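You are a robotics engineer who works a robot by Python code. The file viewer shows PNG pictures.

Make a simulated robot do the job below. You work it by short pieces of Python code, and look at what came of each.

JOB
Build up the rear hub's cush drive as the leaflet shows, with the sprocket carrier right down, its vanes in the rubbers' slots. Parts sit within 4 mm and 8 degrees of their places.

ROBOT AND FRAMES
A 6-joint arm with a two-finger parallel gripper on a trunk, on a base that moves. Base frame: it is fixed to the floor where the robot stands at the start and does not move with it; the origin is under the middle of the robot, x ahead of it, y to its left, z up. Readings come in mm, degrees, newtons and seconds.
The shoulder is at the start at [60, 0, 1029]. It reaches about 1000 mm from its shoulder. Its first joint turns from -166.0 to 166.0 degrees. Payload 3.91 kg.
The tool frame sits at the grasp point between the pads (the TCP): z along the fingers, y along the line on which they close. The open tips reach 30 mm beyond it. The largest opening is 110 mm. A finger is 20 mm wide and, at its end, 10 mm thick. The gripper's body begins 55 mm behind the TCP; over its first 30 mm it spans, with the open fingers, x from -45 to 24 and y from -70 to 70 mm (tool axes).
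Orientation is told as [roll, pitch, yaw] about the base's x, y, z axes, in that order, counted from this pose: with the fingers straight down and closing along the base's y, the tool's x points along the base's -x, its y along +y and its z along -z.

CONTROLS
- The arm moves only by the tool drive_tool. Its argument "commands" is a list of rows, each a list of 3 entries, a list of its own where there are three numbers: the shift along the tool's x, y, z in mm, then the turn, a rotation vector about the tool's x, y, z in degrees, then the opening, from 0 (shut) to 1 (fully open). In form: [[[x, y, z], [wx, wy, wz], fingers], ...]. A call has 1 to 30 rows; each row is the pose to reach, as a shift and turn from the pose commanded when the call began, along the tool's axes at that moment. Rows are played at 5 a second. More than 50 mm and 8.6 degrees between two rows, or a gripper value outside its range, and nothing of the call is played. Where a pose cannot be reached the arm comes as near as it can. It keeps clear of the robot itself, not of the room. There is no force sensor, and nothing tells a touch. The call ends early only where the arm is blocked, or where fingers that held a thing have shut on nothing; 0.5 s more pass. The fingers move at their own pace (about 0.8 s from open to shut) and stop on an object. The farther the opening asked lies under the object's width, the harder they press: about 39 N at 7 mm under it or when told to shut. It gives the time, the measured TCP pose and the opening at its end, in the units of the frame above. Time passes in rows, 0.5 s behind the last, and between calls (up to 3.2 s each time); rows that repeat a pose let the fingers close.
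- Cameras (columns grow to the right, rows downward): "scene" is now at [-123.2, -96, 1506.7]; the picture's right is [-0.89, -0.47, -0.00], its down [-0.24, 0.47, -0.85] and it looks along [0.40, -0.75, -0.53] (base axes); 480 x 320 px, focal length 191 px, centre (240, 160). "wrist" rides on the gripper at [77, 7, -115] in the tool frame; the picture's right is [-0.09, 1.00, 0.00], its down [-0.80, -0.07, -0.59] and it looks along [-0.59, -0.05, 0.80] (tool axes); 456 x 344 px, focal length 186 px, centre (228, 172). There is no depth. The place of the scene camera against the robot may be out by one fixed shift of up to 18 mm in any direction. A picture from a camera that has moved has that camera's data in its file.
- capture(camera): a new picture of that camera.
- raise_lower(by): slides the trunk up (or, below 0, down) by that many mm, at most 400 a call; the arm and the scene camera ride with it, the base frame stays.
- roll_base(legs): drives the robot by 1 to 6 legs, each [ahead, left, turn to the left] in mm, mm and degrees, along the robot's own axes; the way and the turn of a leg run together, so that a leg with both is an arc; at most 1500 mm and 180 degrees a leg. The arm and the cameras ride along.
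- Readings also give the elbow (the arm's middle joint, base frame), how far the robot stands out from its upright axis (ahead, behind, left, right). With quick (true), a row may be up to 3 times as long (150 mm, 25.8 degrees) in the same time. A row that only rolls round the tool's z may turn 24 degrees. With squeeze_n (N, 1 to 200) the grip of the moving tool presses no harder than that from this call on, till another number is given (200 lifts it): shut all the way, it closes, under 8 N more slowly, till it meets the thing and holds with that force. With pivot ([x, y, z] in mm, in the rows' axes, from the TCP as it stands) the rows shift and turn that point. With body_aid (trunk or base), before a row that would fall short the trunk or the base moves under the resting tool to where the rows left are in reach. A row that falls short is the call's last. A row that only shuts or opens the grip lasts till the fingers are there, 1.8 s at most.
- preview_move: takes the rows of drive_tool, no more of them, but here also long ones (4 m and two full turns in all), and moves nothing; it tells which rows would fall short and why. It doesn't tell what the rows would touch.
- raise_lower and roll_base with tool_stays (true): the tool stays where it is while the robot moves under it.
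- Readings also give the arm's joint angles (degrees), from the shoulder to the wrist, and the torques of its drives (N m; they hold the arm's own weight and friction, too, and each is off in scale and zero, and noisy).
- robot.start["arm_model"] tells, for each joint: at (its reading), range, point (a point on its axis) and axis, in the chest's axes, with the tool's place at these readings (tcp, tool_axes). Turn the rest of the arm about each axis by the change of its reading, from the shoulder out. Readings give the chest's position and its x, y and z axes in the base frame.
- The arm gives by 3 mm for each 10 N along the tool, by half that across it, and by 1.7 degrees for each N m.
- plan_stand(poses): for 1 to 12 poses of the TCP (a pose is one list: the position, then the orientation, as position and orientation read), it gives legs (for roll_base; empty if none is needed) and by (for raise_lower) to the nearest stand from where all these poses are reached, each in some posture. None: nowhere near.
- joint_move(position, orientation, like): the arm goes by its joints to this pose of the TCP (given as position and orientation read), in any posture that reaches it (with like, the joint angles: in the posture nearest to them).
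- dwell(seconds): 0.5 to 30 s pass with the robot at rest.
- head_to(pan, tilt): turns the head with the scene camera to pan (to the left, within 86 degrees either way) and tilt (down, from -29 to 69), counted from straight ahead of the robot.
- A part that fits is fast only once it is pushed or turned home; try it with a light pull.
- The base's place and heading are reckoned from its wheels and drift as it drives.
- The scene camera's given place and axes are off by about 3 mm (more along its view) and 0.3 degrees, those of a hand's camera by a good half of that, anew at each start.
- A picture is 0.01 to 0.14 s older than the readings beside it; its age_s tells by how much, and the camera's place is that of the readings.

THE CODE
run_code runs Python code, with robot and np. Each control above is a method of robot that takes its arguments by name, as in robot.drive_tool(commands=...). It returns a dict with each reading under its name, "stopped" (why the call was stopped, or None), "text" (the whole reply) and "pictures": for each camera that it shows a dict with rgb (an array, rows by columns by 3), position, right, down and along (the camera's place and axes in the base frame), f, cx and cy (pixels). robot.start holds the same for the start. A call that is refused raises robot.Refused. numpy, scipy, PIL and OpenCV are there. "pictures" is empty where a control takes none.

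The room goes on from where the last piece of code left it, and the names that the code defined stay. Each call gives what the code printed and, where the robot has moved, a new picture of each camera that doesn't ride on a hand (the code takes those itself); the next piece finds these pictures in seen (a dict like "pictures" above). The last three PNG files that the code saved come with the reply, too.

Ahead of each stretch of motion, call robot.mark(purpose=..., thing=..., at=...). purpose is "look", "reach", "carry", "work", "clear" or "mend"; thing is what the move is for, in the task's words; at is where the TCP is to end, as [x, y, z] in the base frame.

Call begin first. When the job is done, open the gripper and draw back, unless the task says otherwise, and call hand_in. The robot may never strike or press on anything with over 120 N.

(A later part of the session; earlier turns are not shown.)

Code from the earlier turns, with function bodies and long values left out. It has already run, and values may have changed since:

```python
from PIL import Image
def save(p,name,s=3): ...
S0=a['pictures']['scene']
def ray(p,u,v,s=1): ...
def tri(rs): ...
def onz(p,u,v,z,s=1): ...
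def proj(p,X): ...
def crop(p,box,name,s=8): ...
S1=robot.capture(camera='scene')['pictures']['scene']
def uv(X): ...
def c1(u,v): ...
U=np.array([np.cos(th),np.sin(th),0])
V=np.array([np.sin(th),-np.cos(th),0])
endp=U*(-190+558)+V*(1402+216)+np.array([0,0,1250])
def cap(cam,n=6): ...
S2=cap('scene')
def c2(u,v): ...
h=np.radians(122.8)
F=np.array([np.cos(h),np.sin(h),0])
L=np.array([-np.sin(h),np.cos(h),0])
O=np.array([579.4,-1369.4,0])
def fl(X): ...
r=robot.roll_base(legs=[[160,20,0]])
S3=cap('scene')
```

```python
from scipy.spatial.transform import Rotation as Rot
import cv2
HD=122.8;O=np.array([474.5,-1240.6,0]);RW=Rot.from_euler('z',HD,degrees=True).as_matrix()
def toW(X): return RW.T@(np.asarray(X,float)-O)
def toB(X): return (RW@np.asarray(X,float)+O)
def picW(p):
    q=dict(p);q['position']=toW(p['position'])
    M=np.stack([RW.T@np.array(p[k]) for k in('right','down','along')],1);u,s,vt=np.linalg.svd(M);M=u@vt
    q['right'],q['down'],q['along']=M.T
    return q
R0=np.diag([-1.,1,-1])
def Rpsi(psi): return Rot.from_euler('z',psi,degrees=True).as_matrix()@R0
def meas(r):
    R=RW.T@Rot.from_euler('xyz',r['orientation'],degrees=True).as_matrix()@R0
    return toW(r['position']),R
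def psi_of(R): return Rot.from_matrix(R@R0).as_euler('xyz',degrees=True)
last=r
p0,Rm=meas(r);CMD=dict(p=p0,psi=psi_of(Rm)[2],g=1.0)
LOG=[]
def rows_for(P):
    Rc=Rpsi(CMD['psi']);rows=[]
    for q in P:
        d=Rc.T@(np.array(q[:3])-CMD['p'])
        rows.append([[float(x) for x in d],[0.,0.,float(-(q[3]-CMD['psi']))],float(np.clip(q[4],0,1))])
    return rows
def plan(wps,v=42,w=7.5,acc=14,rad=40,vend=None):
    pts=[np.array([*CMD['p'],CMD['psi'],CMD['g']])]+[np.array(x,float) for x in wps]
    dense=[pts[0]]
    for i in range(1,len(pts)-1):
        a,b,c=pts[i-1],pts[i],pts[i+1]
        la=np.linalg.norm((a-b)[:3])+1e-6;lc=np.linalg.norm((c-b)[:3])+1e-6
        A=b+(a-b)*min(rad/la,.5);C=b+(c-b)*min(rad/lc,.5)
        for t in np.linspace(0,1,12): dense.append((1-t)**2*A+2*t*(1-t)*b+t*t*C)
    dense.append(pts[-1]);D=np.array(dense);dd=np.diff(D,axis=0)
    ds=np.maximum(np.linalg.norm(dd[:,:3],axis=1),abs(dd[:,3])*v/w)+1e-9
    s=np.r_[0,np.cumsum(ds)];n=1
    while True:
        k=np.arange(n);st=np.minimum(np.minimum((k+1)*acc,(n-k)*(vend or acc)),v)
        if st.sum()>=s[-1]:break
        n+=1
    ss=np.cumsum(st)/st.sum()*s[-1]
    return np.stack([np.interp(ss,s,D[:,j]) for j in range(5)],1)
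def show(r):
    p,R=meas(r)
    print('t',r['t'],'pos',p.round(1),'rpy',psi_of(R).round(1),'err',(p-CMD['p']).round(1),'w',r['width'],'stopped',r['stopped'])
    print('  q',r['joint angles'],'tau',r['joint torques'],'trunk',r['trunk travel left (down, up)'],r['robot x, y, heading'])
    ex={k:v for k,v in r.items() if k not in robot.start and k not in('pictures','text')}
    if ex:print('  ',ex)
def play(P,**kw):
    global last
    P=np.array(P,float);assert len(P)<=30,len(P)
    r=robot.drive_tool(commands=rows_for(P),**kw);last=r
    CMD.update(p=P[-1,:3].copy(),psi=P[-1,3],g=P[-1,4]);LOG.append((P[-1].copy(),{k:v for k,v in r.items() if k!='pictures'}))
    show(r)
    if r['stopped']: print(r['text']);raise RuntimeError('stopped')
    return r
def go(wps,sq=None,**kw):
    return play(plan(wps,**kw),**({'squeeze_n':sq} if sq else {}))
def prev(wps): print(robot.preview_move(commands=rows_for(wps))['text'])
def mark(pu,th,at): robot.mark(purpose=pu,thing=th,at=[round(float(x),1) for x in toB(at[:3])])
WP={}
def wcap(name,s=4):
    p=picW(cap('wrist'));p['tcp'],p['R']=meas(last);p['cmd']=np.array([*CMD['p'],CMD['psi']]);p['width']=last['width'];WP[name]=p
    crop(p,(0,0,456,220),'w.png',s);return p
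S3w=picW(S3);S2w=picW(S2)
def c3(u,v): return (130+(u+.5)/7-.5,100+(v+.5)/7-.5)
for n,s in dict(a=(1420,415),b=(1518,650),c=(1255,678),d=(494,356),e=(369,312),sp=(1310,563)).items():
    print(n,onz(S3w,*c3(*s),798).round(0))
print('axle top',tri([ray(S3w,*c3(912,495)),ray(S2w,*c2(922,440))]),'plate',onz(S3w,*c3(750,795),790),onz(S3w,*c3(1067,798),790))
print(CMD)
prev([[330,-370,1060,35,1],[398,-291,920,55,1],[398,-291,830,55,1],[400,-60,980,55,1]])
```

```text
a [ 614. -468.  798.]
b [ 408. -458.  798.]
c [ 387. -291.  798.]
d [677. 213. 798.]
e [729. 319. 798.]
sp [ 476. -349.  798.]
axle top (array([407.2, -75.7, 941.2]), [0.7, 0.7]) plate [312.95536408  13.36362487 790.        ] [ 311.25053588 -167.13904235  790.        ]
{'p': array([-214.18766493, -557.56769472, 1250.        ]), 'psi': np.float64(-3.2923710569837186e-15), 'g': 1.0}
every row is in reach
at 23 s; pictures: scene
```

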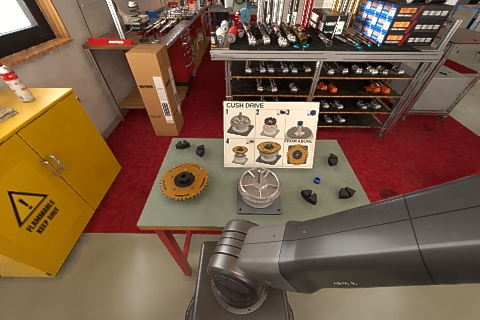

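```python
mark("reach","first rubber",[387,-291,830])
go([[150,-490,1160,15,1],[365,-345,1000,35,1]],v=46)
p=wcap('v1')
```

```text
t 27.4 pos [ 366.1 -343.5 1000.3] rpy [-0.   0.1 34.9] err [1.1 1.5 0.3] w 109.8 stopped None
  q [40.2, 29.3, 0.0, 90.6, -0.2, 60.1, -74.9] tau [1.05, -18.09, -1.34, -6.32, -0.53, 0.43, -0.18] trunk [-444.0, 96.0] [474.4, -1240.5, 122.8]
   {"joints allow a turn about the tool's z of": [240.0, -90.0]}
at 27 s; pictures: scene, w.png
```

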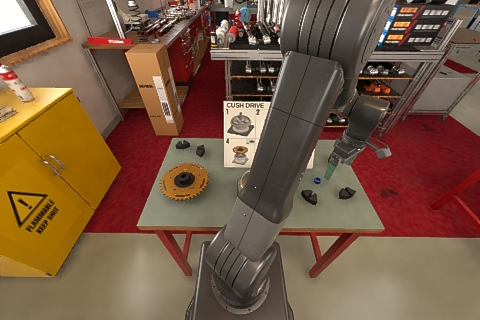

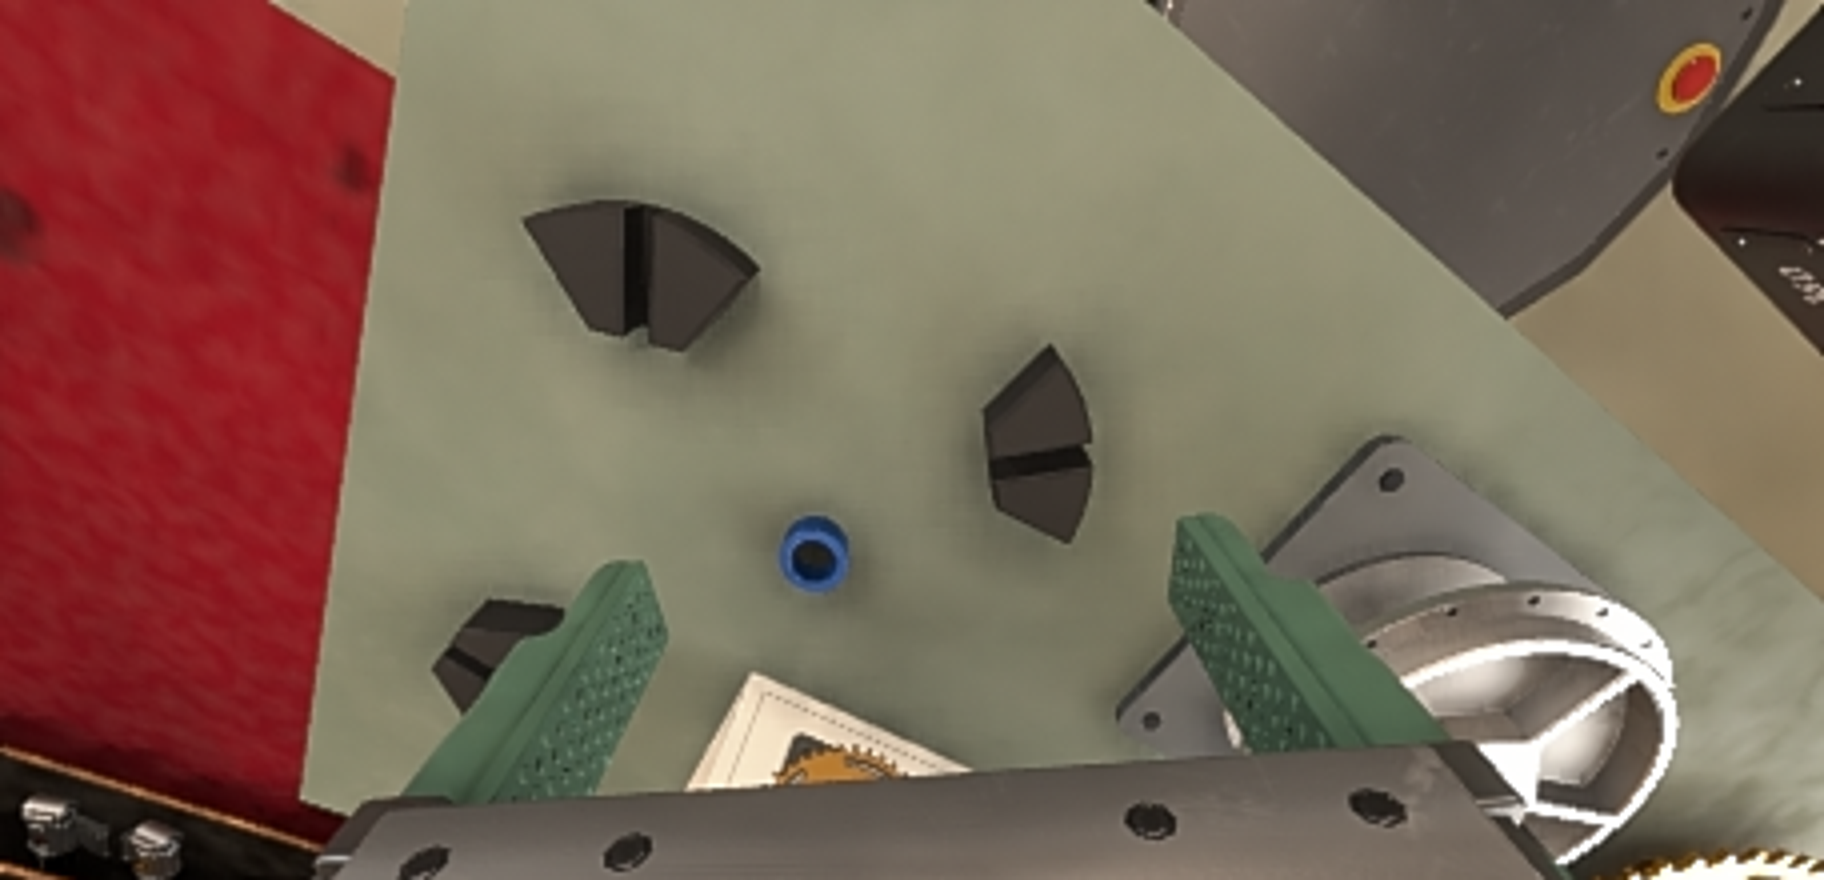

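```python
from PIL import ImageDraw
def ortho(p,c,z,half=60,res=0.15,gam=1.0,grid=10):
    n=int(2*half/res);a=half-(np.arange(n)+.5)*res
    X=np.stack([c[0]+a[:,None]+0*a[None,:],c[1]+0*a[:,None]+a[None,:],np.full((n,n),float(z))],-1)
    uvv=proj(p,X).astype(np.float32)
    im=cv2.remap(np.asarray(p['rgb'],np.float32),uvv[...,0],uvv[...,1],cv2.INTER_CUBIC)
    im=Image.fromarray((255*(np.clip(im,0,255)/255)**gam).astype(np.uint8));d=ImageDraw.Draw(im)
    if grid:
        for x in np.arange(np.ceil((c[0]-half)/grid)*grid,c[0]+half,grid):
            for y in np.arange(np.ceil((c[1]-half)/grid)*grid,c[1]+half,grid):
                u,v=(half-(y-c[1]))/res,(half-(x-c[0]))/res;d.ellipse([u-1,v-1,u+1,v+1],fill='cyan')
                if x<=c[0]-half+grid:d.text((u-10,0),'%d'%y,fill='yellow')
            d.text((0,v-5),'%d'%x,fill='yellow')
    return im
def hcat(ims,name):
    W=sum(i.width for i in ims);H=max(i.height for i in ims);o=Image.new('RGB',(W,H));x=0
    for i in ims:o.paste(i,(x,0));x+=i.width
    o.save(name)
def zoom(p,box,s=10,gam=1.0):
    a=(255*(np.clip(p['rgb'],0,255)/255)**gam).astype(np.uint8)
    im=Image.fromarray(a).crop(box);return im.resize((im.width*s,im.height*s),Image.BICUBIC)
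p=WP['v1']
hcat([zoom(p,(125,40,195,100),12,.6),zoom(p,(230,80,290,140),12,.6)],'z.png')
hcat([ortho(p,(390,-291),815,gam=.6),ortho(p,(408,-458),815,gam=.6)],'o.png')
for n,w,s in [('hole1',(1391,480),(1041,769)),('leafcorner',(751,673),(1276,479)),('spacer',(814,560),(1311,556))]:
    print(n,tri([ray(p,*w,4),ray(S3w,*c3(*s))]))
print(p['R'].T@(p['position']-p['tcp']),[p['R'].T@p[k] for k in('right','down','along')])
```

```text
hole1 (array([ 304.6, -151.5,  819.3]), [7.8, 7.8])
leafcorner (array([ 536.2, -343. ,  804.9]), [6.1, 6.1])
spacer (array([ 456.3, -342.4,  818.7]), [7.5, 7.5])
[  77.21499624    6.9992944  -113.96540806] [array([-8.71114940e-02,  9.96198464e-01, -4.55026615e-04]), array([-0.80082836, -0.07029923, -0.5947537 ]), array([-0.59252471, -0.05144548,  0.80390785])]
at 27 s; pictures: z.png, o.png
```

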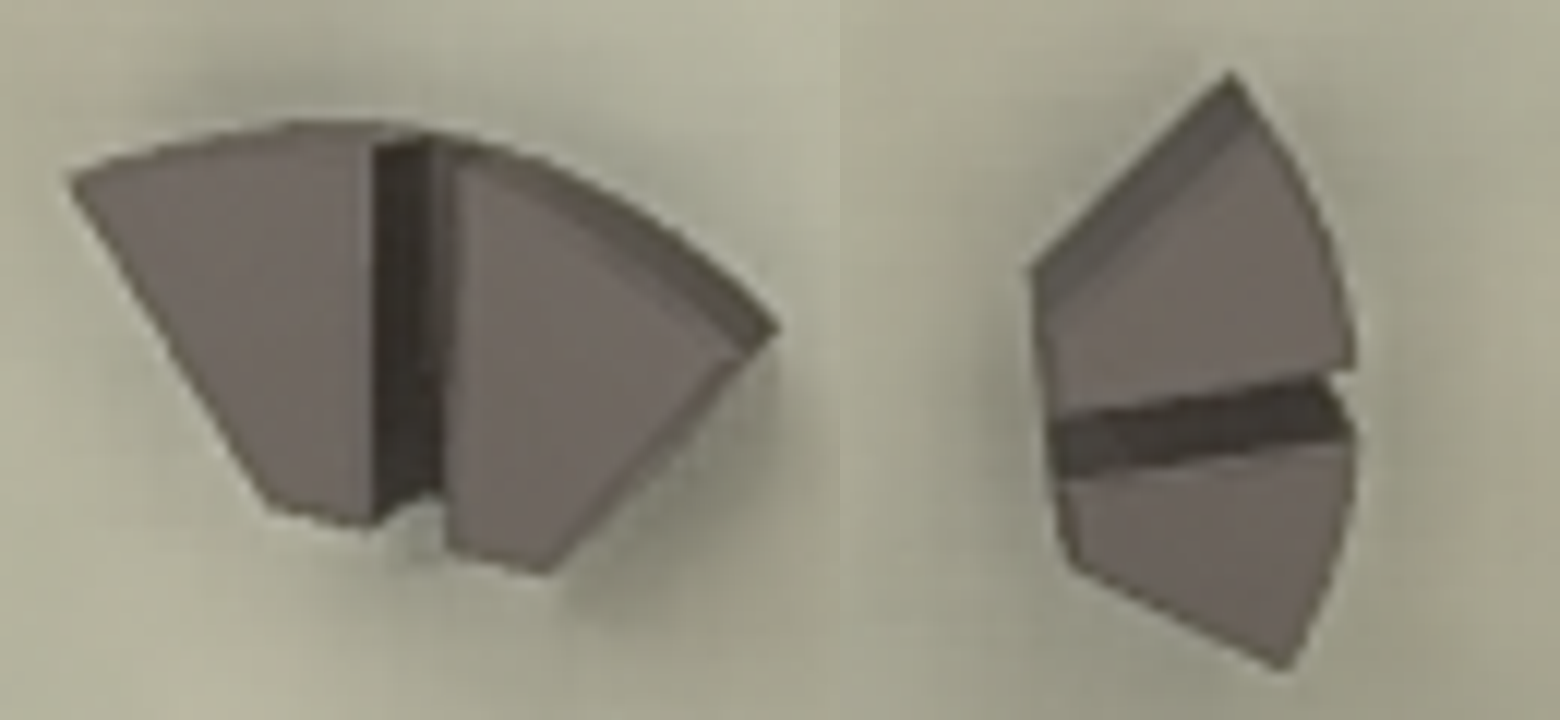

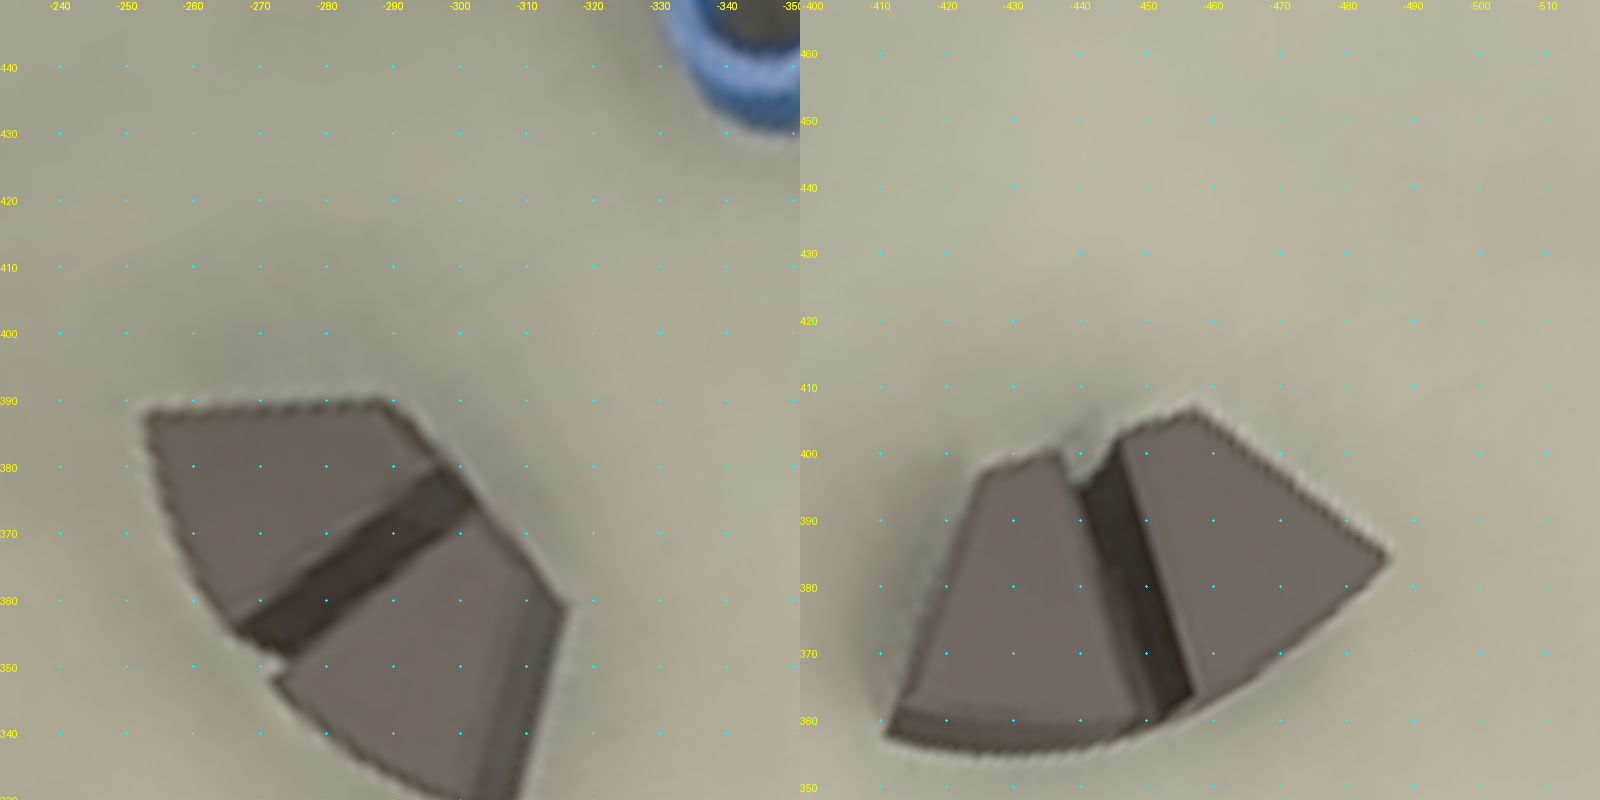

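```python
mark("reach","first rubber",[365,-285,830])
go([[365,-285,895,38,0.66]])
p=wcap('v2')
```

```text
t 28.7 pos [ 365.6 -283.8  896.1] rpy [ 0.1  0.  37.8] err [0.6 1.2 1.1] w 73.0 stopped None
  q [33.9, 36.0, 0.0, 102.9, 0.0, 41.1, -71.7] tau [1.1, -18.83, -1.36, -3.65, -0.24, 0.46, -0.21] trunk [-444.0, 96.0] [474.4, -1240.5, 122.8]
   {"joints allow a turn about the tool's z of": [240.0, -100.0]}
at 29 s; pictures: scene, w.png
```

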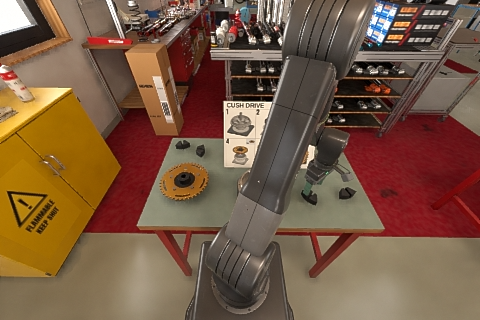

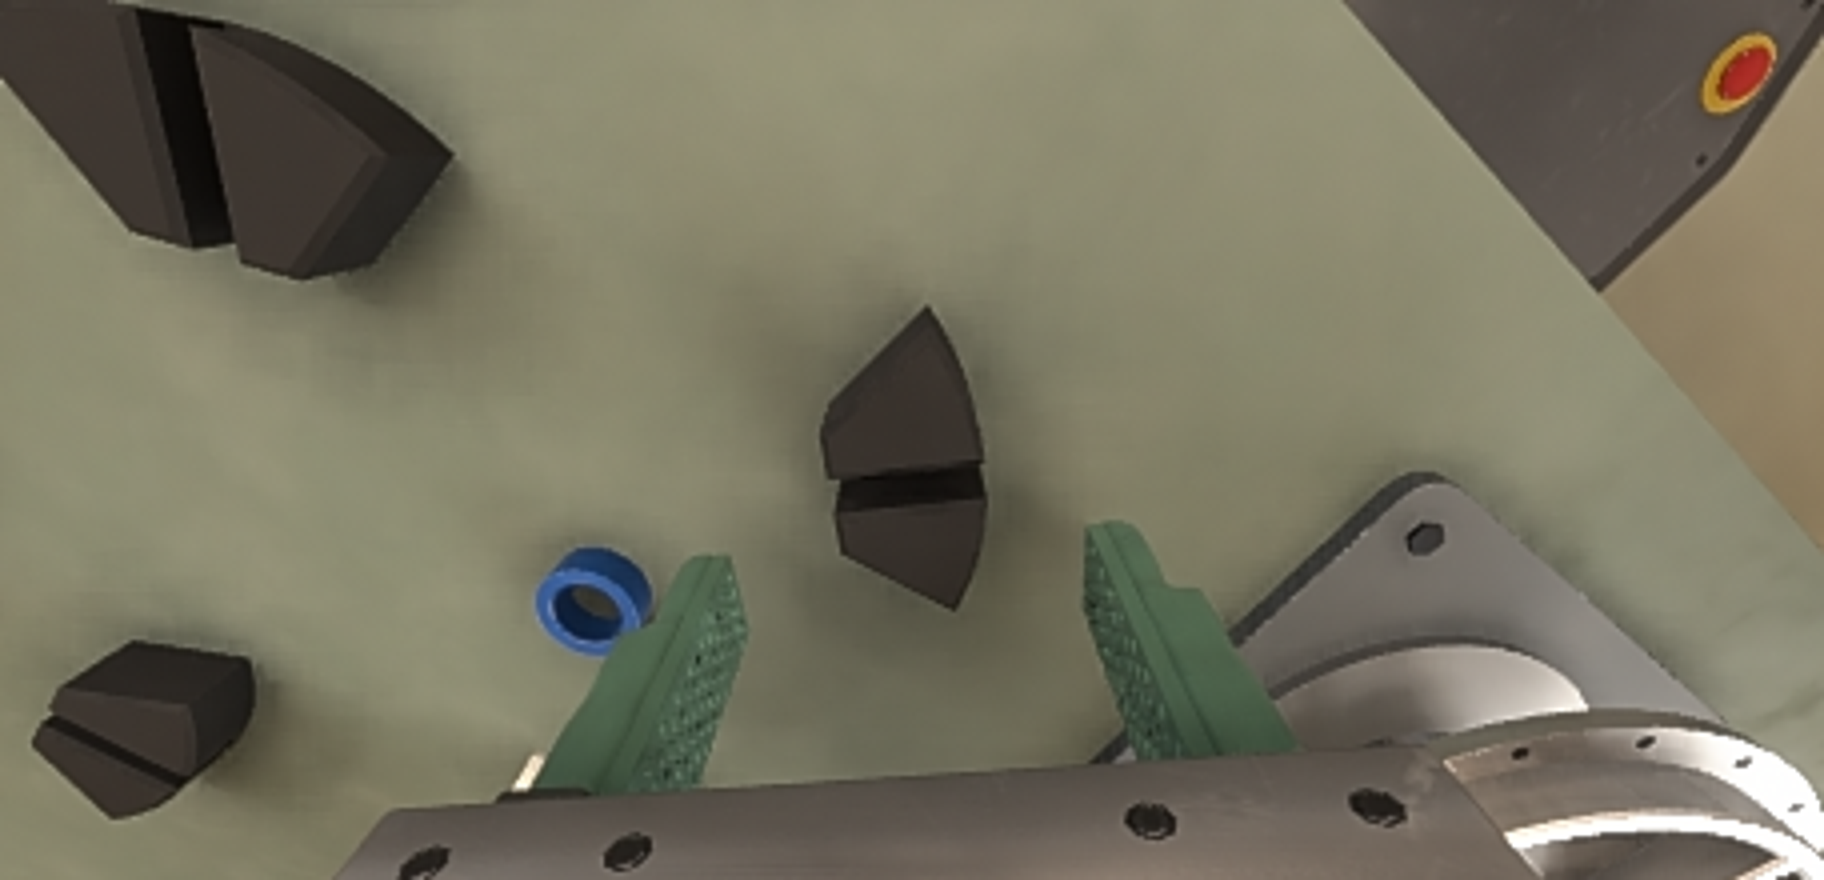

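```python
p1,p2=WP['v1'],WP['v2']
for n,a,b in [('hole1',(1391,480),(1425,538)),('b bottom corner',(760,268),(455,154)),('b top in',(684,352),(303,280)),('b top in2',(590,329),(131,231)),('c bot',(1052,344),(928,305)),('c top far',(1070,544),(956,610)),('c top in far',(996,509),(842,553)),('spacer',(814,560),(587,611)),('a bot',(489,600),(133,641)),('a top',(432,668),(32,742)),('flange h',(1534,600),(1645,742)),('flange h2',(1451,611),(1521,753))]:
    print(n,tri([ray(p1,*a,4),ray(p2,*b,4)]))
hcat([zoom(p2,(0,0,120,80),8,.6),zoom(p2,(195,70,260,160),9,.6)],'z.png')
zoom(p1,(290,130,430,225),12).save('z2.png')
zoom(p2,(0,120,340,220),5,.7).save('z3.png')
```

```text
hole1 (array([ 298.4, -157.7,  819.7]), [0.0, 0.0])
b bottom corner (array([ 360.2, -412.2,  798.8]), [0.2, 0.2])
b top in (array([ 392.7, -422.6,  827.9]), [0.1, 0.1])
b top in2 (array([ 401.9, -453.8,  828.1]), [0.0, 0.0])
c bot (array([ 326.8, -303.8,  803.3]), [0.3, 0.3])
c top far (array([ 384.4, -256.7,  826.6]), [0.1, 0.1])
c top in far (array([ 387. , -292.3,  825.9]), [0.2, 0.2])
spacer (array([ 450. , -345.6,  815.6]), [0.2, 0.2])
a bot (array([ 554.2, -470.1,  800.9]), [0.4, 0.4])
a top (array([ 583.5, -477.9,  827.9]), [0.1, 0.1])
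flange h (array([ 303.1, -120.2,  878.1]), [0.1, 0.1])
flange h2 (array([ 320.6, -144.3,  880.2]), [0.1, 0.1])
at 29 s; pictures: z.png, z2.png, z3.png
```

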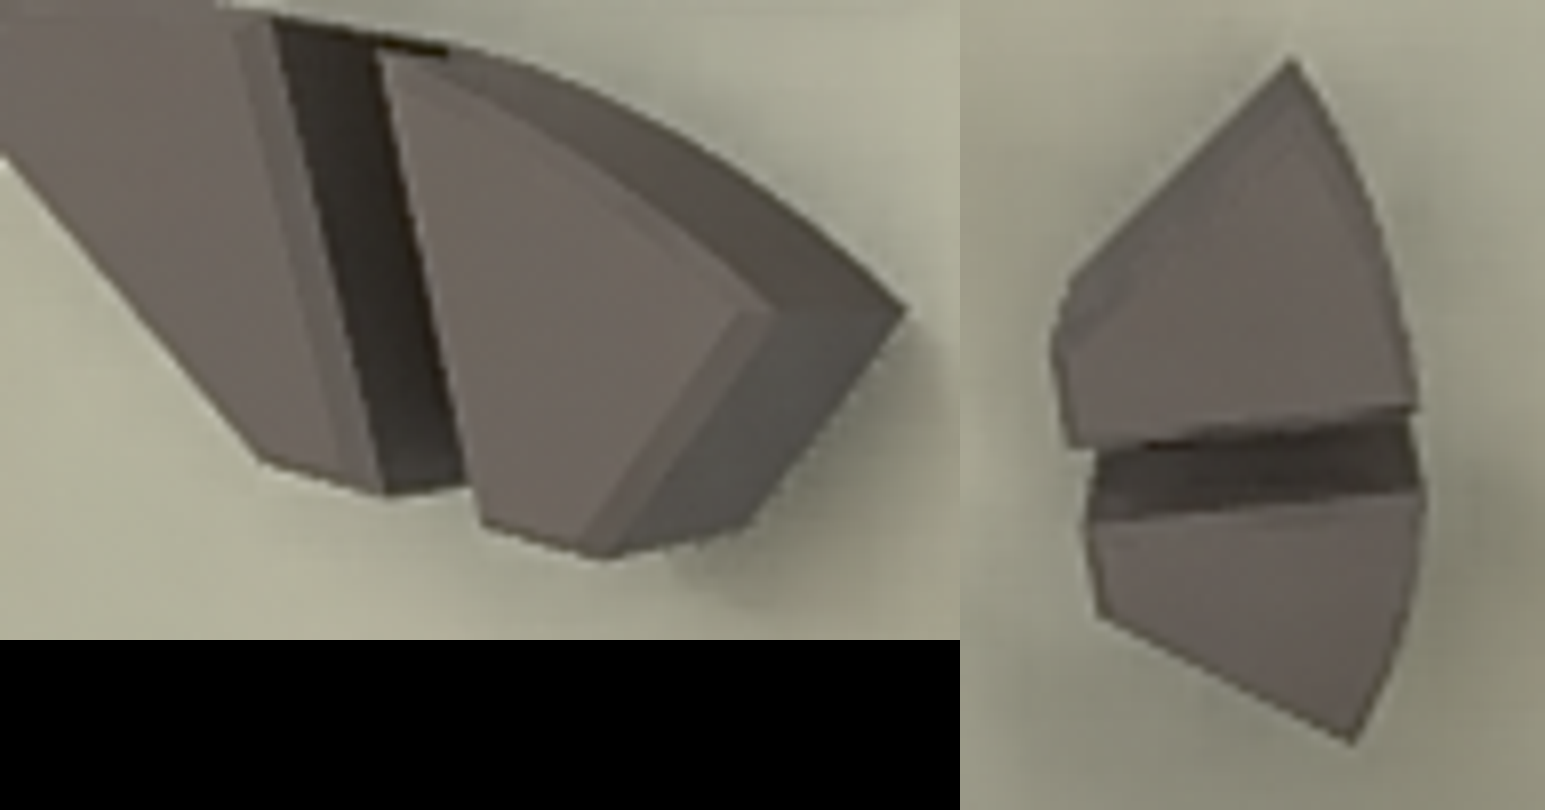

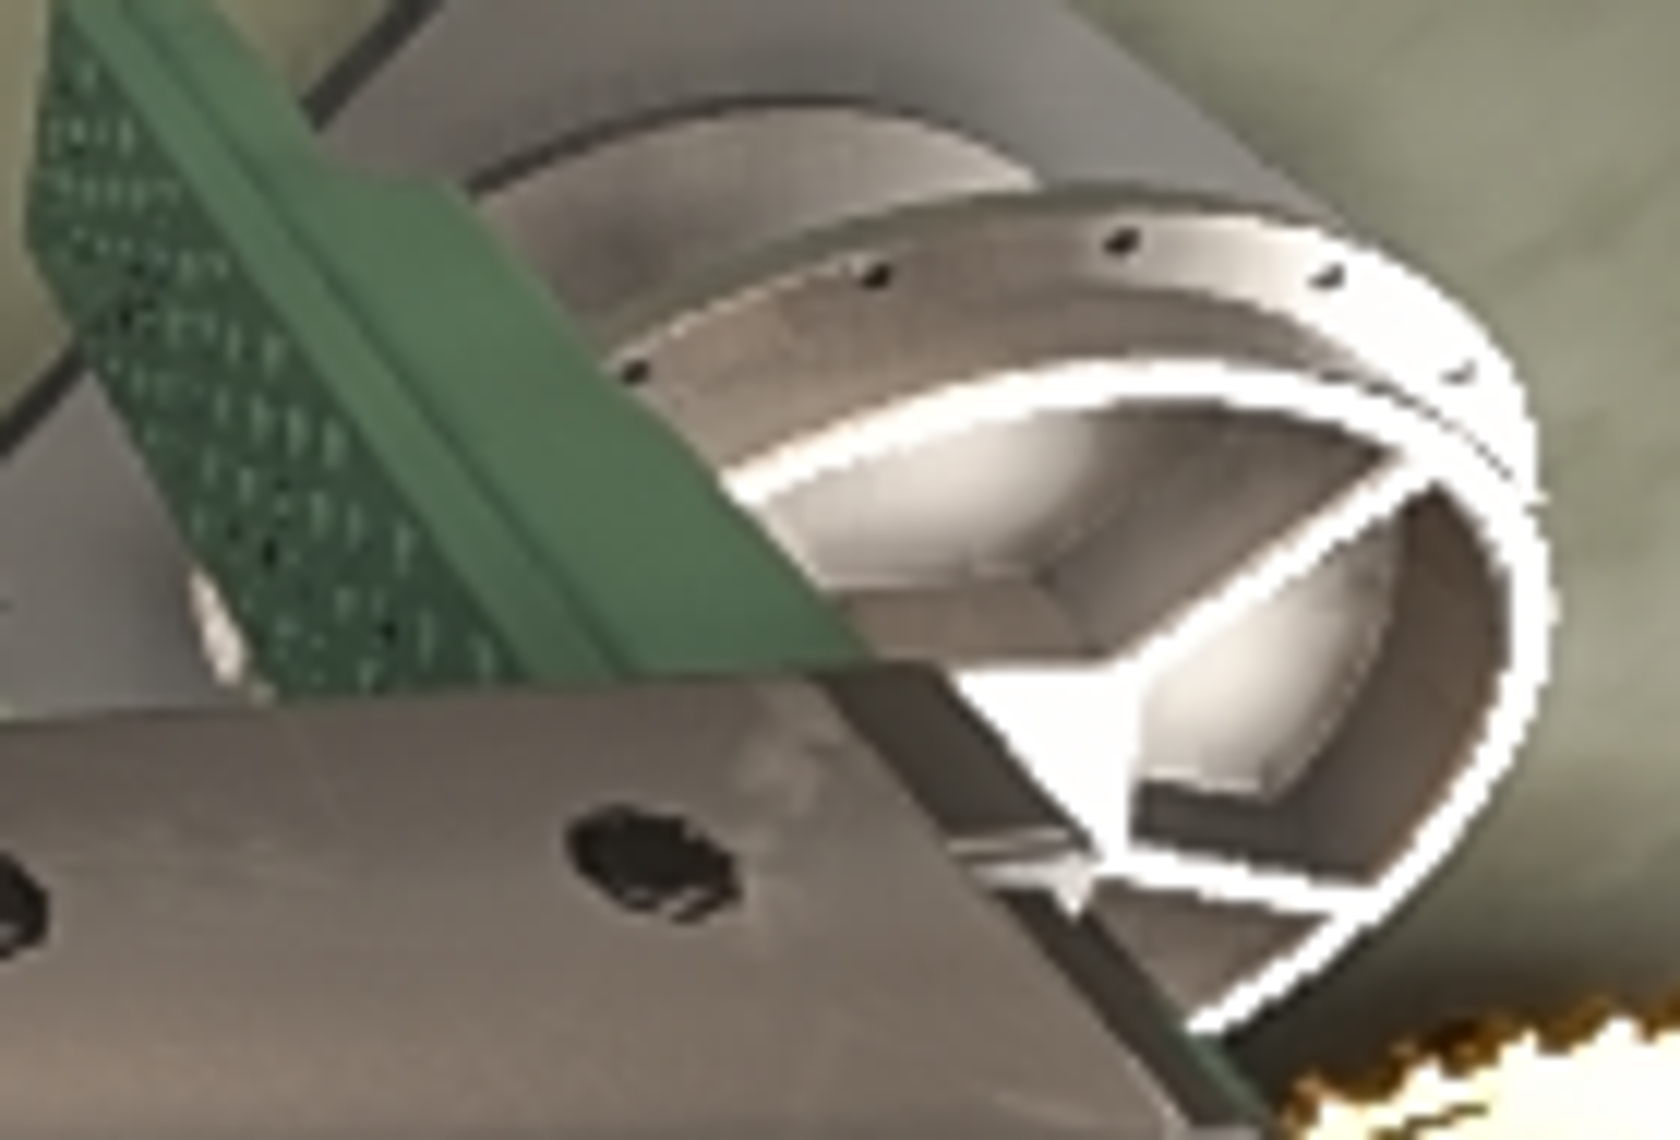

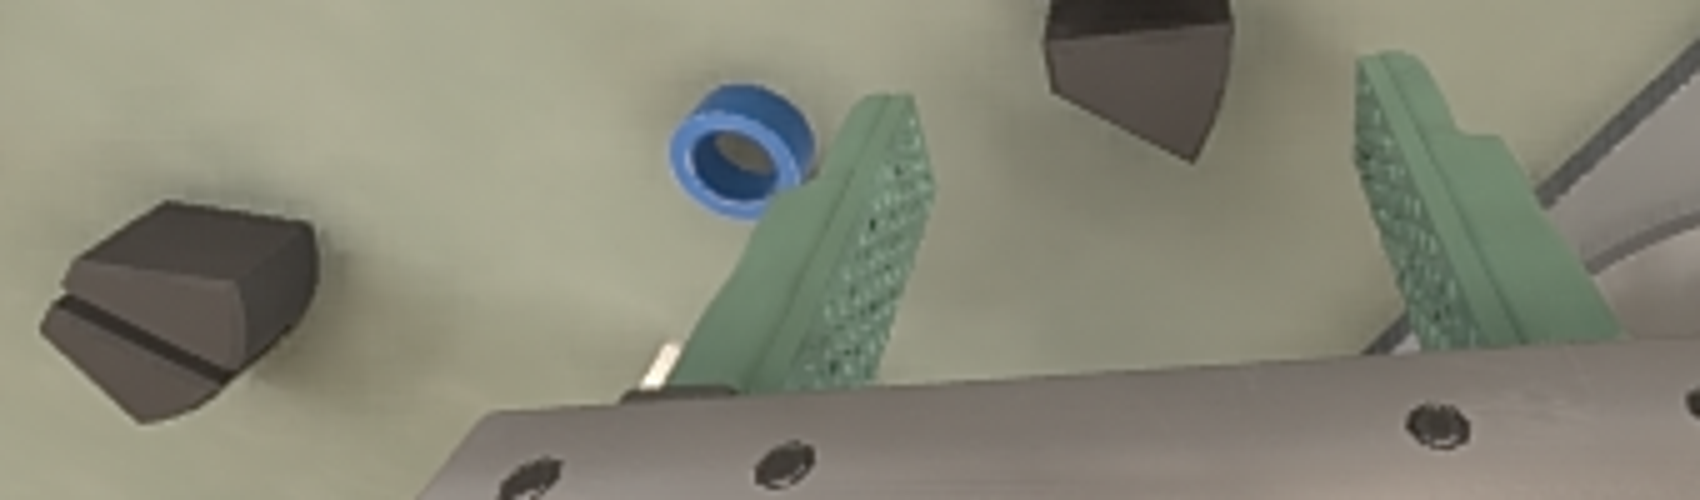

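```python
from scipy.optimize import least_squares
from scipy.spatial import ConvexHull
from scipy import ndimage as ndi
_picW=picW
def picW(p):
    q=_picW(p);q['cx']=p['cx']-.5;q['cy']=p['cy']-.5;return q
for p in WP.values(): p['cx']=227.5;p['cy']=171.5;print((p['R'].T@(p['position']-p['tcp'])).round(2),[(p['R'].T@p[k]).round(4) for k in('right','along')])
def Rz(a): return Rot.from_euler('z',a,degrees=True).as_matrix()
def half_poly(ri,ro,g,s):
    a=np.radians(36);yi=ri*np.tan(a)-g/np.cos(a);a1=a-np.arcsin(g/ro);a0=np.arcsin(s/ro)
    return np.array([[ri,s]]+[[ro*np.cos(t),ro*np.sin(t)] for t in np.linspace(a0,a1,7)]+[[ri,yi]])
def rub_parts(sh):
    ri,ro,g,s,h,c,wb=sh
    z=lambda P,z:np.c_[P,np.full(len(P),z)]
    A=half_poly(ri,ro,g,s);B=half_poly(ri+c,ro-c,g+c,s+c)
    H=np.r_[z(A,0),z(A,h-c),z(B,h)];W=np.array([[ri,s+1],[ro-.3,s+1],[ro-.3,-s-1],[ri,-s-1]])
    m=np.array([(ri+ro)/2,0,0])
    return [H-m,H*[1,-1,1]-m,np.r_[z(W,0),z(W,wb)]-m]
def sdist(pts,polys):
    o=[]
    for P in polys:
        e=ConvexHull(P).equations;o.append((pts@e[:,:2].T+e[:,2]).max(1))
    return np.min(o,0)
def contour(p,seed,ch=1):
    G=np.asarray(p['rgb'],np.float32)[...,ch];u,v=np.round(proj(p,seed)).astype(int)
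    k=4;Gu=cv2.resize(G,None,fx=k,fy=k,interpolation=cv2.INTER_LINEAR)
    rgb=cv2.resize(np.asarray(p['rgb'],np.float32),None,fx=k,fy=k,interpolation=cv2.INTER_LINEAR)
    m=(Gu<88)&(rgb[...,1]-rgb[...,0]<8)&(rgb[...,2]-rgb[...,0]<8)
    lab,n=ndi.label(m);l=lab[v*k,u*k];assert l>0
    cs,_=cv2.findContours((lab==l).astype(np.uint8),cv2.RETR_EXTERNAL,cv2.CHAIN_APPROX_NONE)
    c=max(cs,key=len)[:,0,:].astype(float)
    cs_=ndi.gaussian_filter1d(c,3,axis=0,mode='wrap');t=np.roll(cs_,-2,0)-np.roll(cs_,2,0);t/=np.linalg.norm(t,axis=1)[:,None]+1e-9
    nrm=np.c_[-t[:,1],t[:,0]]
    if ((c-c.mean(0))*nrm).sum()<0:nrm=-nrm
    c=(c+.5)/k-.5;c=c[::4];nrm=nrm[::4];ts=np.linspace(-2.5,2.5,51);out=[]
    for a,b in zip(c,nrm):
        if a[0]<3 or a[1]<3 or a[0]>452: continue
        q=a+ts[:,None]*b;pr=ndi.map_coordinates(G,[q[:,1],q[:,0]],order=1)
        col=p['rgb'][int(round(q[-1,1])),int(round(q[-1,0]))]
        if pr[-1]-pr[0]<35 or col[1]-col[0]>14: continue
        mid=(pr[:8].mean()+pr[-8:].mean())/2;i=np.argmax(pr>mid)
        if i>0: out.append(a+b*np.interp(mid,pr[i-1:i+1],ts[i-1:i+1]))
    return np.array(out)
def rub_res(p,pts,pose,sh,z0):
    return sdist(pts,[proj(p,P@Rz(pose[2]).T+[pose[0],pose[1],z0]) for P in rub_parts(sh)])
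init=dict(c=[363,-287,128],b=[380,-445,-162],a=[590,-460,80])
obs=[(p1,'c'),(p2,'c'),(p1,'b'),(p2,'b'),(p2,'a')]
C=[contour(p,[*init[n][:2],820]) for p,n in obs]
ix=dict(c=0,b=3,a=6)
def f(x): return np.concatenate([rub_res(p,c,x[ix[n]:ix[n]+3],x[9:16],x[16]) for (p,n),c in zip(obs,C)])
s=least_squares(f,init['c']+init['b']+init['a']+[28,69,3,3.5,30,1.5,4,799],loss='soft_l1',f_scale=.3,diff_step=1e-4)
print(s.x.round(2),np.sqrt(np.mean(s.fun**2)))
SH=s.x[9:16].copy();Z0=s.x[16];RP={n:s.x[ix[n]:ix[n]+3].copy() for n in ix}
def c12(u,v): return (290+(u+.5)/12-.5,130+(v+.5)/12-.5)
for zt in (890,895,900,905):
    o=[]
    for top,bot in [((1108,660),(1040,572)),((1375,885),(1270,797)),((1130,843),(1135,780))]:
        T=onz(p1,*c12(*top),zt);zz=np.arange(850,zt,.2);e=np.linalg.norm(proj(p1,np.c_[np.tile(T[:2],(len(zz),1)),zz])-c12(*bot),axis=1)
        o.append((T.round(1),round(zt-zz[e.argmin()],1),e.min().round(1)))
    print(o)
hcat([ortho(p1,(385,-75),897,90,.22),ortho(p2,(385,-75),897,90,.22)],'o.png')
```

```text
[  77.21    7.   -113.97] [array([-8.710e-02,  9.962e-01, -5.000e-04]), array([-0.5925, -0.0514,  0.8039])]
[  76.72    7.   -114.19] [array([-0.0868,  0.9962, -0.0012]), array([-0.5921, -0.0506,  0.8043])]
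code16:11: RuntimeWarning: invalid value encountered in arcsin
  a=np.radians(36);yi=ri*np.tan(a)-g/np.cos(a);a1=a-np.arcsin(g/ro);a0=np.arcsin(s/ro)
Traceback (most recent call last):
  File "code16", line 52, in <module>
    s=least_squares(f,init['c']+init['b']+init['a']+[28,69,3,3.5,30,1.5,4,799],loss='soft_l1',f_scale=.3,diff_step=1e-4)
  File "code16", line 51, in f
    def f(x): return np.concatenate([rub_res(p,c,x[ix[n]:ix[n]+3],x[9:16],x[16]) for (p,n),c in zip(obs,C)])
                                     ~~~~~~~^^^^^^^^^^^^^^^^^^^^^^^^^^^^^^^^^^^^
  File "code16", line 46, in rub_res
    return sdist(pts,[proj(p,P@Rz(pose[2]).T+[pose[0],pose[1],z0]) for P in rub_parts(sh)])
  File "code16", line 23, in sdist
    e=ConvexHull(P).equations;o.append((pts@e[:,:2].T+e[:,2]).max(1))
      ~~~~~~~~~~^^^
ValueError: Points cannot contain NaN
at 29 s; pictures: none, as the robot has not moved
```

```python
x0=np.array(init['c']+init['b']+init['a']+[28,69,3,3.5,30,1.5,4,799.])
dl=np.array([25,25,25]*3+[10,10,5,2.5,8,1.4,3.5,8])
s=least_squares(f,x0,bounds=(x0-dl,x0+dl),loss='soft_l1',f_scale=.3)
print(s.x.round(2),np.sqrt(np.mean(s.fun**2)))
SH=s.x[9:16].copy();Z0=s.x[16];RP={n:s.x[ix[n]:ix[n]+3].copy() for n in ix}
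def c12(u,v): return (290+(u+.5)/12-.5,130+(v+.5)/12-.5)
for zt in (890,895,900,905):
    o=[]
    for top,bot in [((1108,660),(1040,572)),((1375,885),(1270,797)),((1130,843),(1135,780))]:
        T=onz(p1,*c12(*top),zt);zz=np.arange(850,zt,.2);e=np.linalg.norm(proj(p1,np.c_[np.tile(T[:2],(len(zz),1)),zz])-c12(*bot),axis=1)
        o.append((T.round(1),round(zt-zz[e.argmin()],1),e.min().round(1)))
    print(o)
hcat([ortho(p1,(385,-75),897,90,.22),ortho(p2,(385,-75),897,90,.22)],'o.png')
```

```text
[ 361.59 -286.77  128.71  378.78 -443.76 -163.75  574.32 -454.49   75.
   27.3    67.25    2.9     4.55   27.83    0.94    4.35  800.97] 0.32390644478148334
[(array([343. , -75.2, 890. ]), np.float64(16.2), np.float64(1.3)), (array([350.1,  -3.2, 890. ]), np.float64(19.4), np.float64(0.8)), (array([362.4, -41.3, 890. ]), np.float64(6.2), np.float64(3.9))]
[(array([342., -82., 895.]), np.float64(15.8), np.float64(1.3)), (array([349. , -11.6, 895. ]), np.float64(19.0), np.float64(0.8)), (array([361. , -48.9, 895. ]), np.float64(6.0), np.float64(3.9))]
[(array([341. , -88.8, 900. ]), np.float64(15.6), np.float64(1.3)), (array([347.9, -20. , 900. ]), np.float64(18.6), np.float64(0.8)), (array([359.6, -56.5, 900. ]), np.float64(5.8), np.float64(3.9))]
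[(array([340. , -95.7, 905. ]), np.float64(15.2), np.float64(1.3)), (array([346.7, -28.5, 905. ]), np.float64(18.0), np.float64(0.8)), (array([358.1, -64.1, 905. ]), np.float64(5.8), np.float64(3.9))]
at 29 s; pictures: o.png
```

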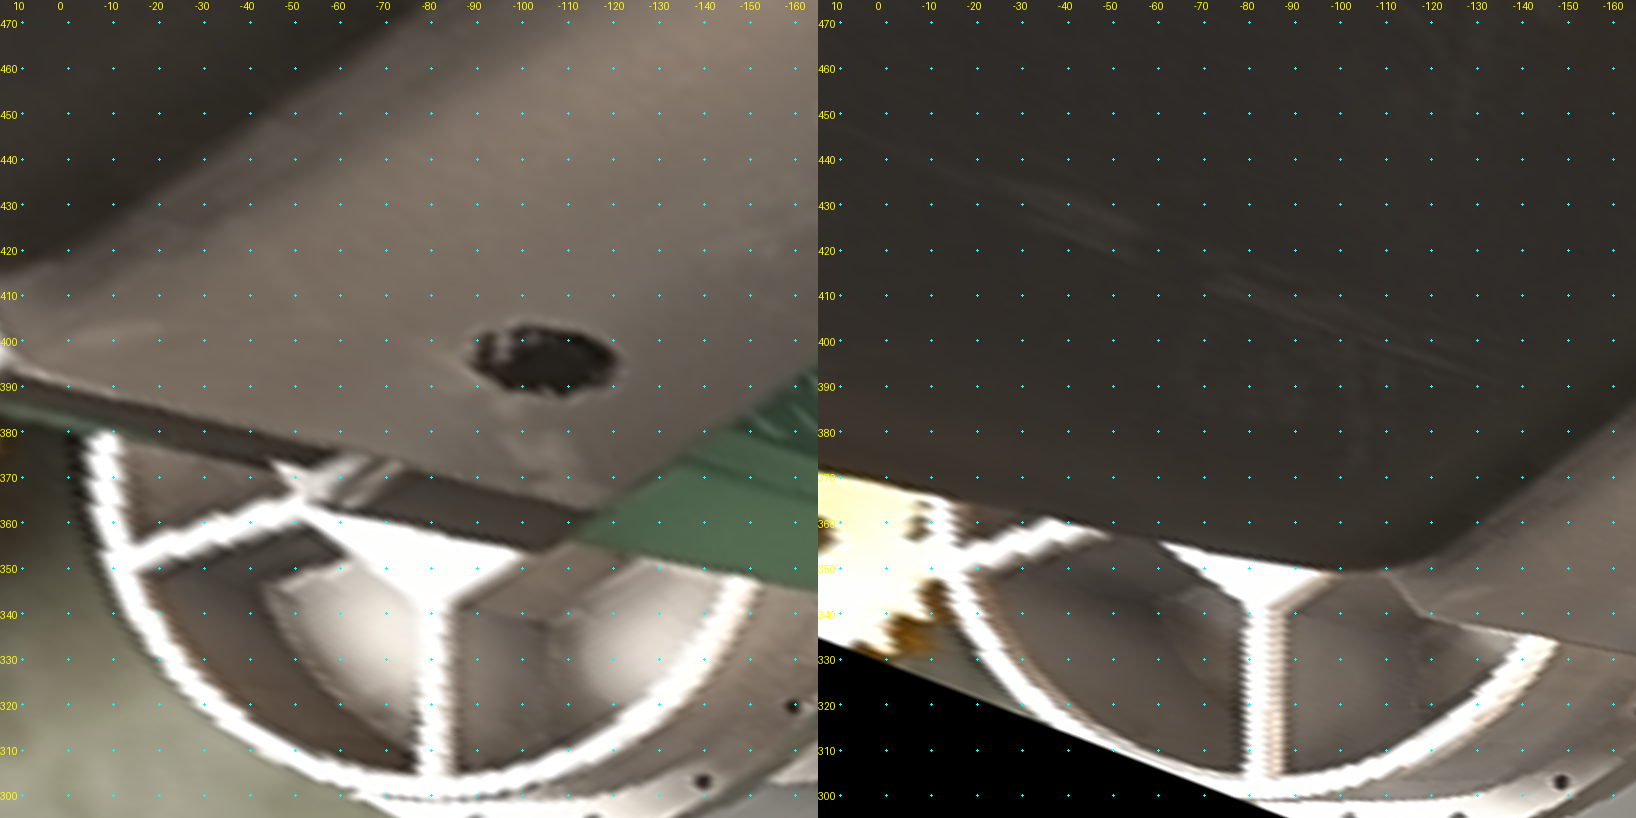

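```python
def overlay(p,box,lines,s=10,gam=1.0,cols=('red','cyan','yellow','magenta')):
    im=zoom(p,box,s,gam);d=ImageDraw.Draw(im)
    for i,l in enumerate(lines):
        q=(proj(p,l)+.5-np.array(box[:2]))*s
        d.line([tuple(x) for x in q],fill=cols[i%len(cols)],width=1)
    return im
def finger_lines(p):
    w=p['width']/2
    return [np.array([[10,s*w,-30],[10,s*w,30],[-10,s*w,30],[-10,s*w,-30]])@p['R'].T+p['tcp'] for s in(-1,1)]+[np.array([[10,s*w,30],[10,s*(w+10),30],[10,s*(w+10),10]])@p['R'].T+p['tcp'] for s in(-1,1)]
overlay(p2,(140,115,330,200),finger_lines(p2),9).save('z.png')
overlay(p1,(130,115,330,200),finger_lines(p1),9).save('z2.png')
```

```text
at 29 s; pictures: z.png, z2.png
```

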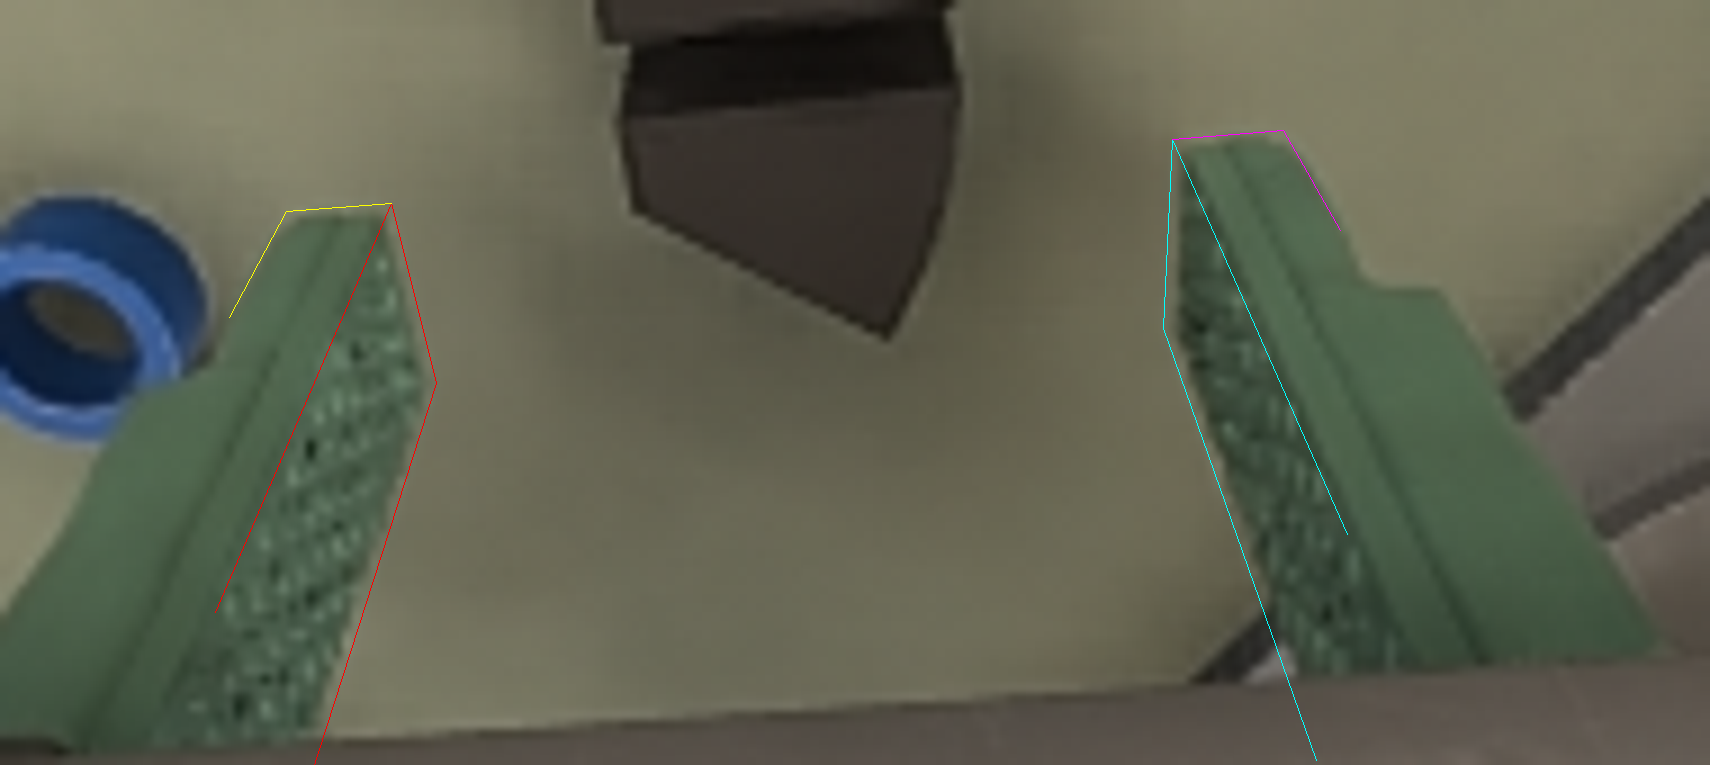

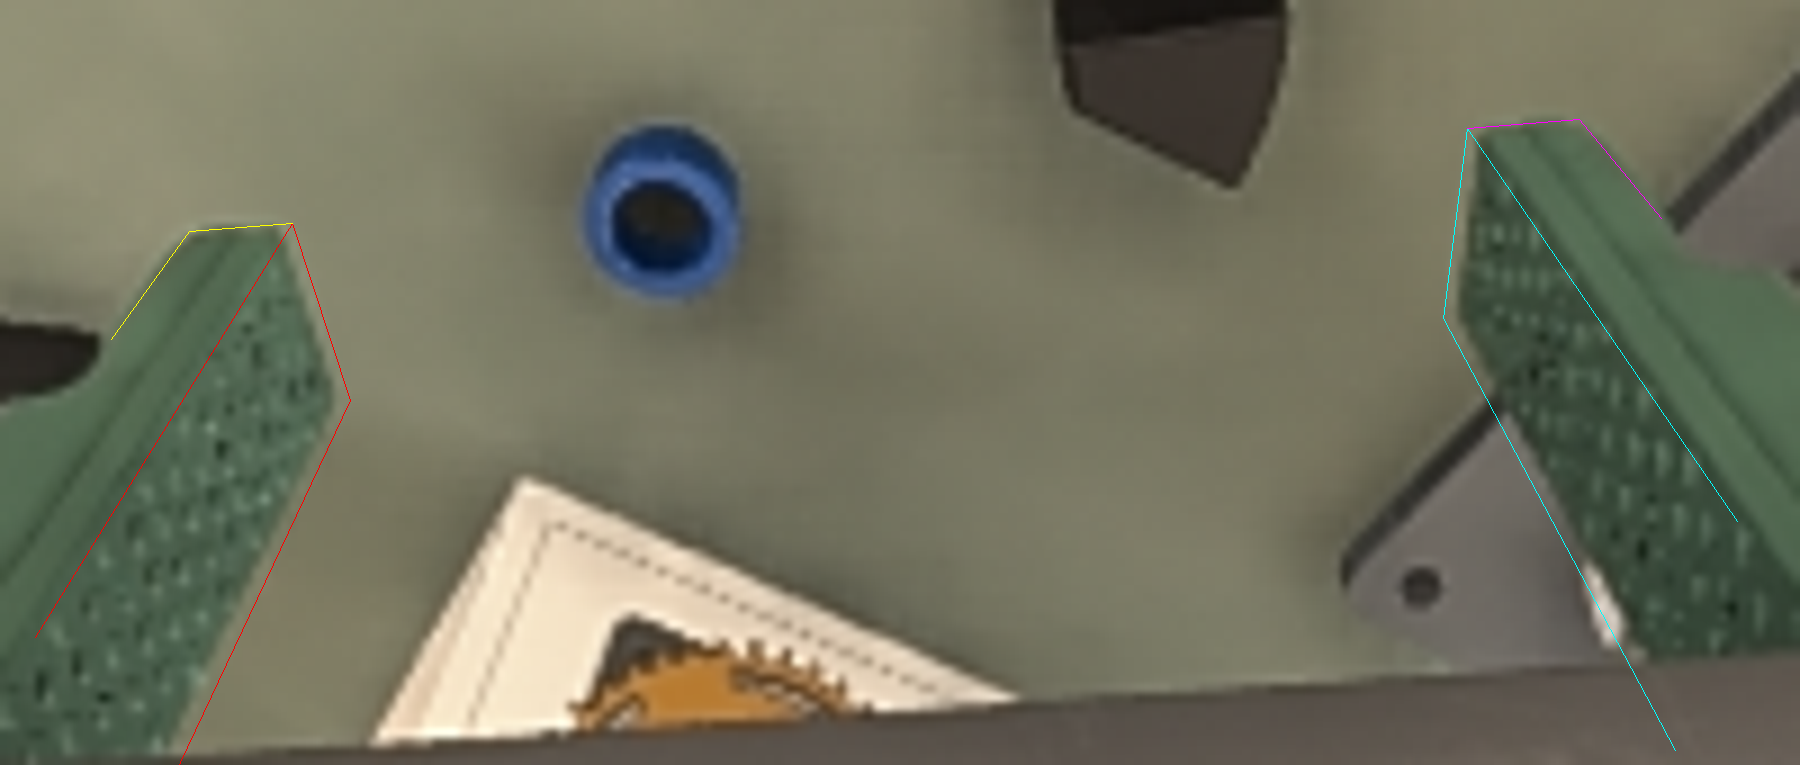

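```python
def toolpic(p):
    q=dict(p);q['position']=p['R'].T@(p['position']-p['tcp'])
    for k in('right','down','along'):q[k]=p['R'].T@p[k]
    return q
def onplane(p,u,v,ax,val):
    o,d=ray(p,u,v);return o+d*(val-o[ax])/d[ax]
for p,box,pts in [(p2,(140,115),[(1182,147),(1285,146),(1362,278),(1385,288),(1440,293),(1550,470),(1660,645),(1410,665),(1475,660),(385,215),(292,220),(215,365),(140,400),(65,530),(0,615)]),(p1,(130,115),[(1480,130),(1580,125),(1700,255),(1765,275),(1799,315),(280,228),(195,232),(80,385),(0,410)])]:
    t=toolpic(p)
    for u,v in pts:
        X=onplane(t,box[0]+(u+.5)/9-.5,box[1]+(v+.5)/9-.5,0,9.5);print((u,v),'thick',round(abs(X[1])-p['width']/2,1),'z',X[2].round(1))
hcat([zoom(S3w,(232,160,290,218),14),zoom(S2w,(228,135,280,187),14)],'z.png')
hcat([ortho(p2,(450,-345),816,25,.07,grid=5),zoom(S1,(220,112,264,150),18)],'o.png')
hcat([zoom(S0,(340,40,470,205),6),zoom(seen['scene'],(285,105,375,205),9)],'z2.png')
```

```text
(1182, 147) thick 0.8 z 29.2
(1285, 146) thick 9.7 z 27.7
(1362, 278) thick 9.9 z 2.8
(1385, 288) thick 11.1 z 1.0
(1440, 293) thick 14.9 z -0.4
(1550, 470) thick 14.7 z -24.1
(1660, 645) thick 14.7 z -41.6
(1410, 665) thick 0.5 z -41.9
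(1475, 660) thick 4.2 z -41.8
(385, 215) thick 0.4 z 28.5
(292, 220) thick 9.4 z 29.0
(215, 365) thick 9.4 z 3.0
(140, 400) thick 14.2 z -1.7
(65, 530) thick 14.2 z -18.8
(0, 615) thick 15.4 z -28.1
(1480, 130) thick 1.3 z 30.3
(1580, 125) thick 10.1 z 29.7
(1700, 255) thick 11.1 z 4.4
(1765, 275) thick 14.5 z 0.6
(1799, 315) thick 14.4 z -5.6
(280, 228) thick 1.3 z 30.1
(195, 232) thick 9.8 z 30.8
(80, 385) thick 10.3 z 3.4
(0, 410) thick 15.8 z 0.4
at 29 s; pictures: z.png, o.png, z2.png
```

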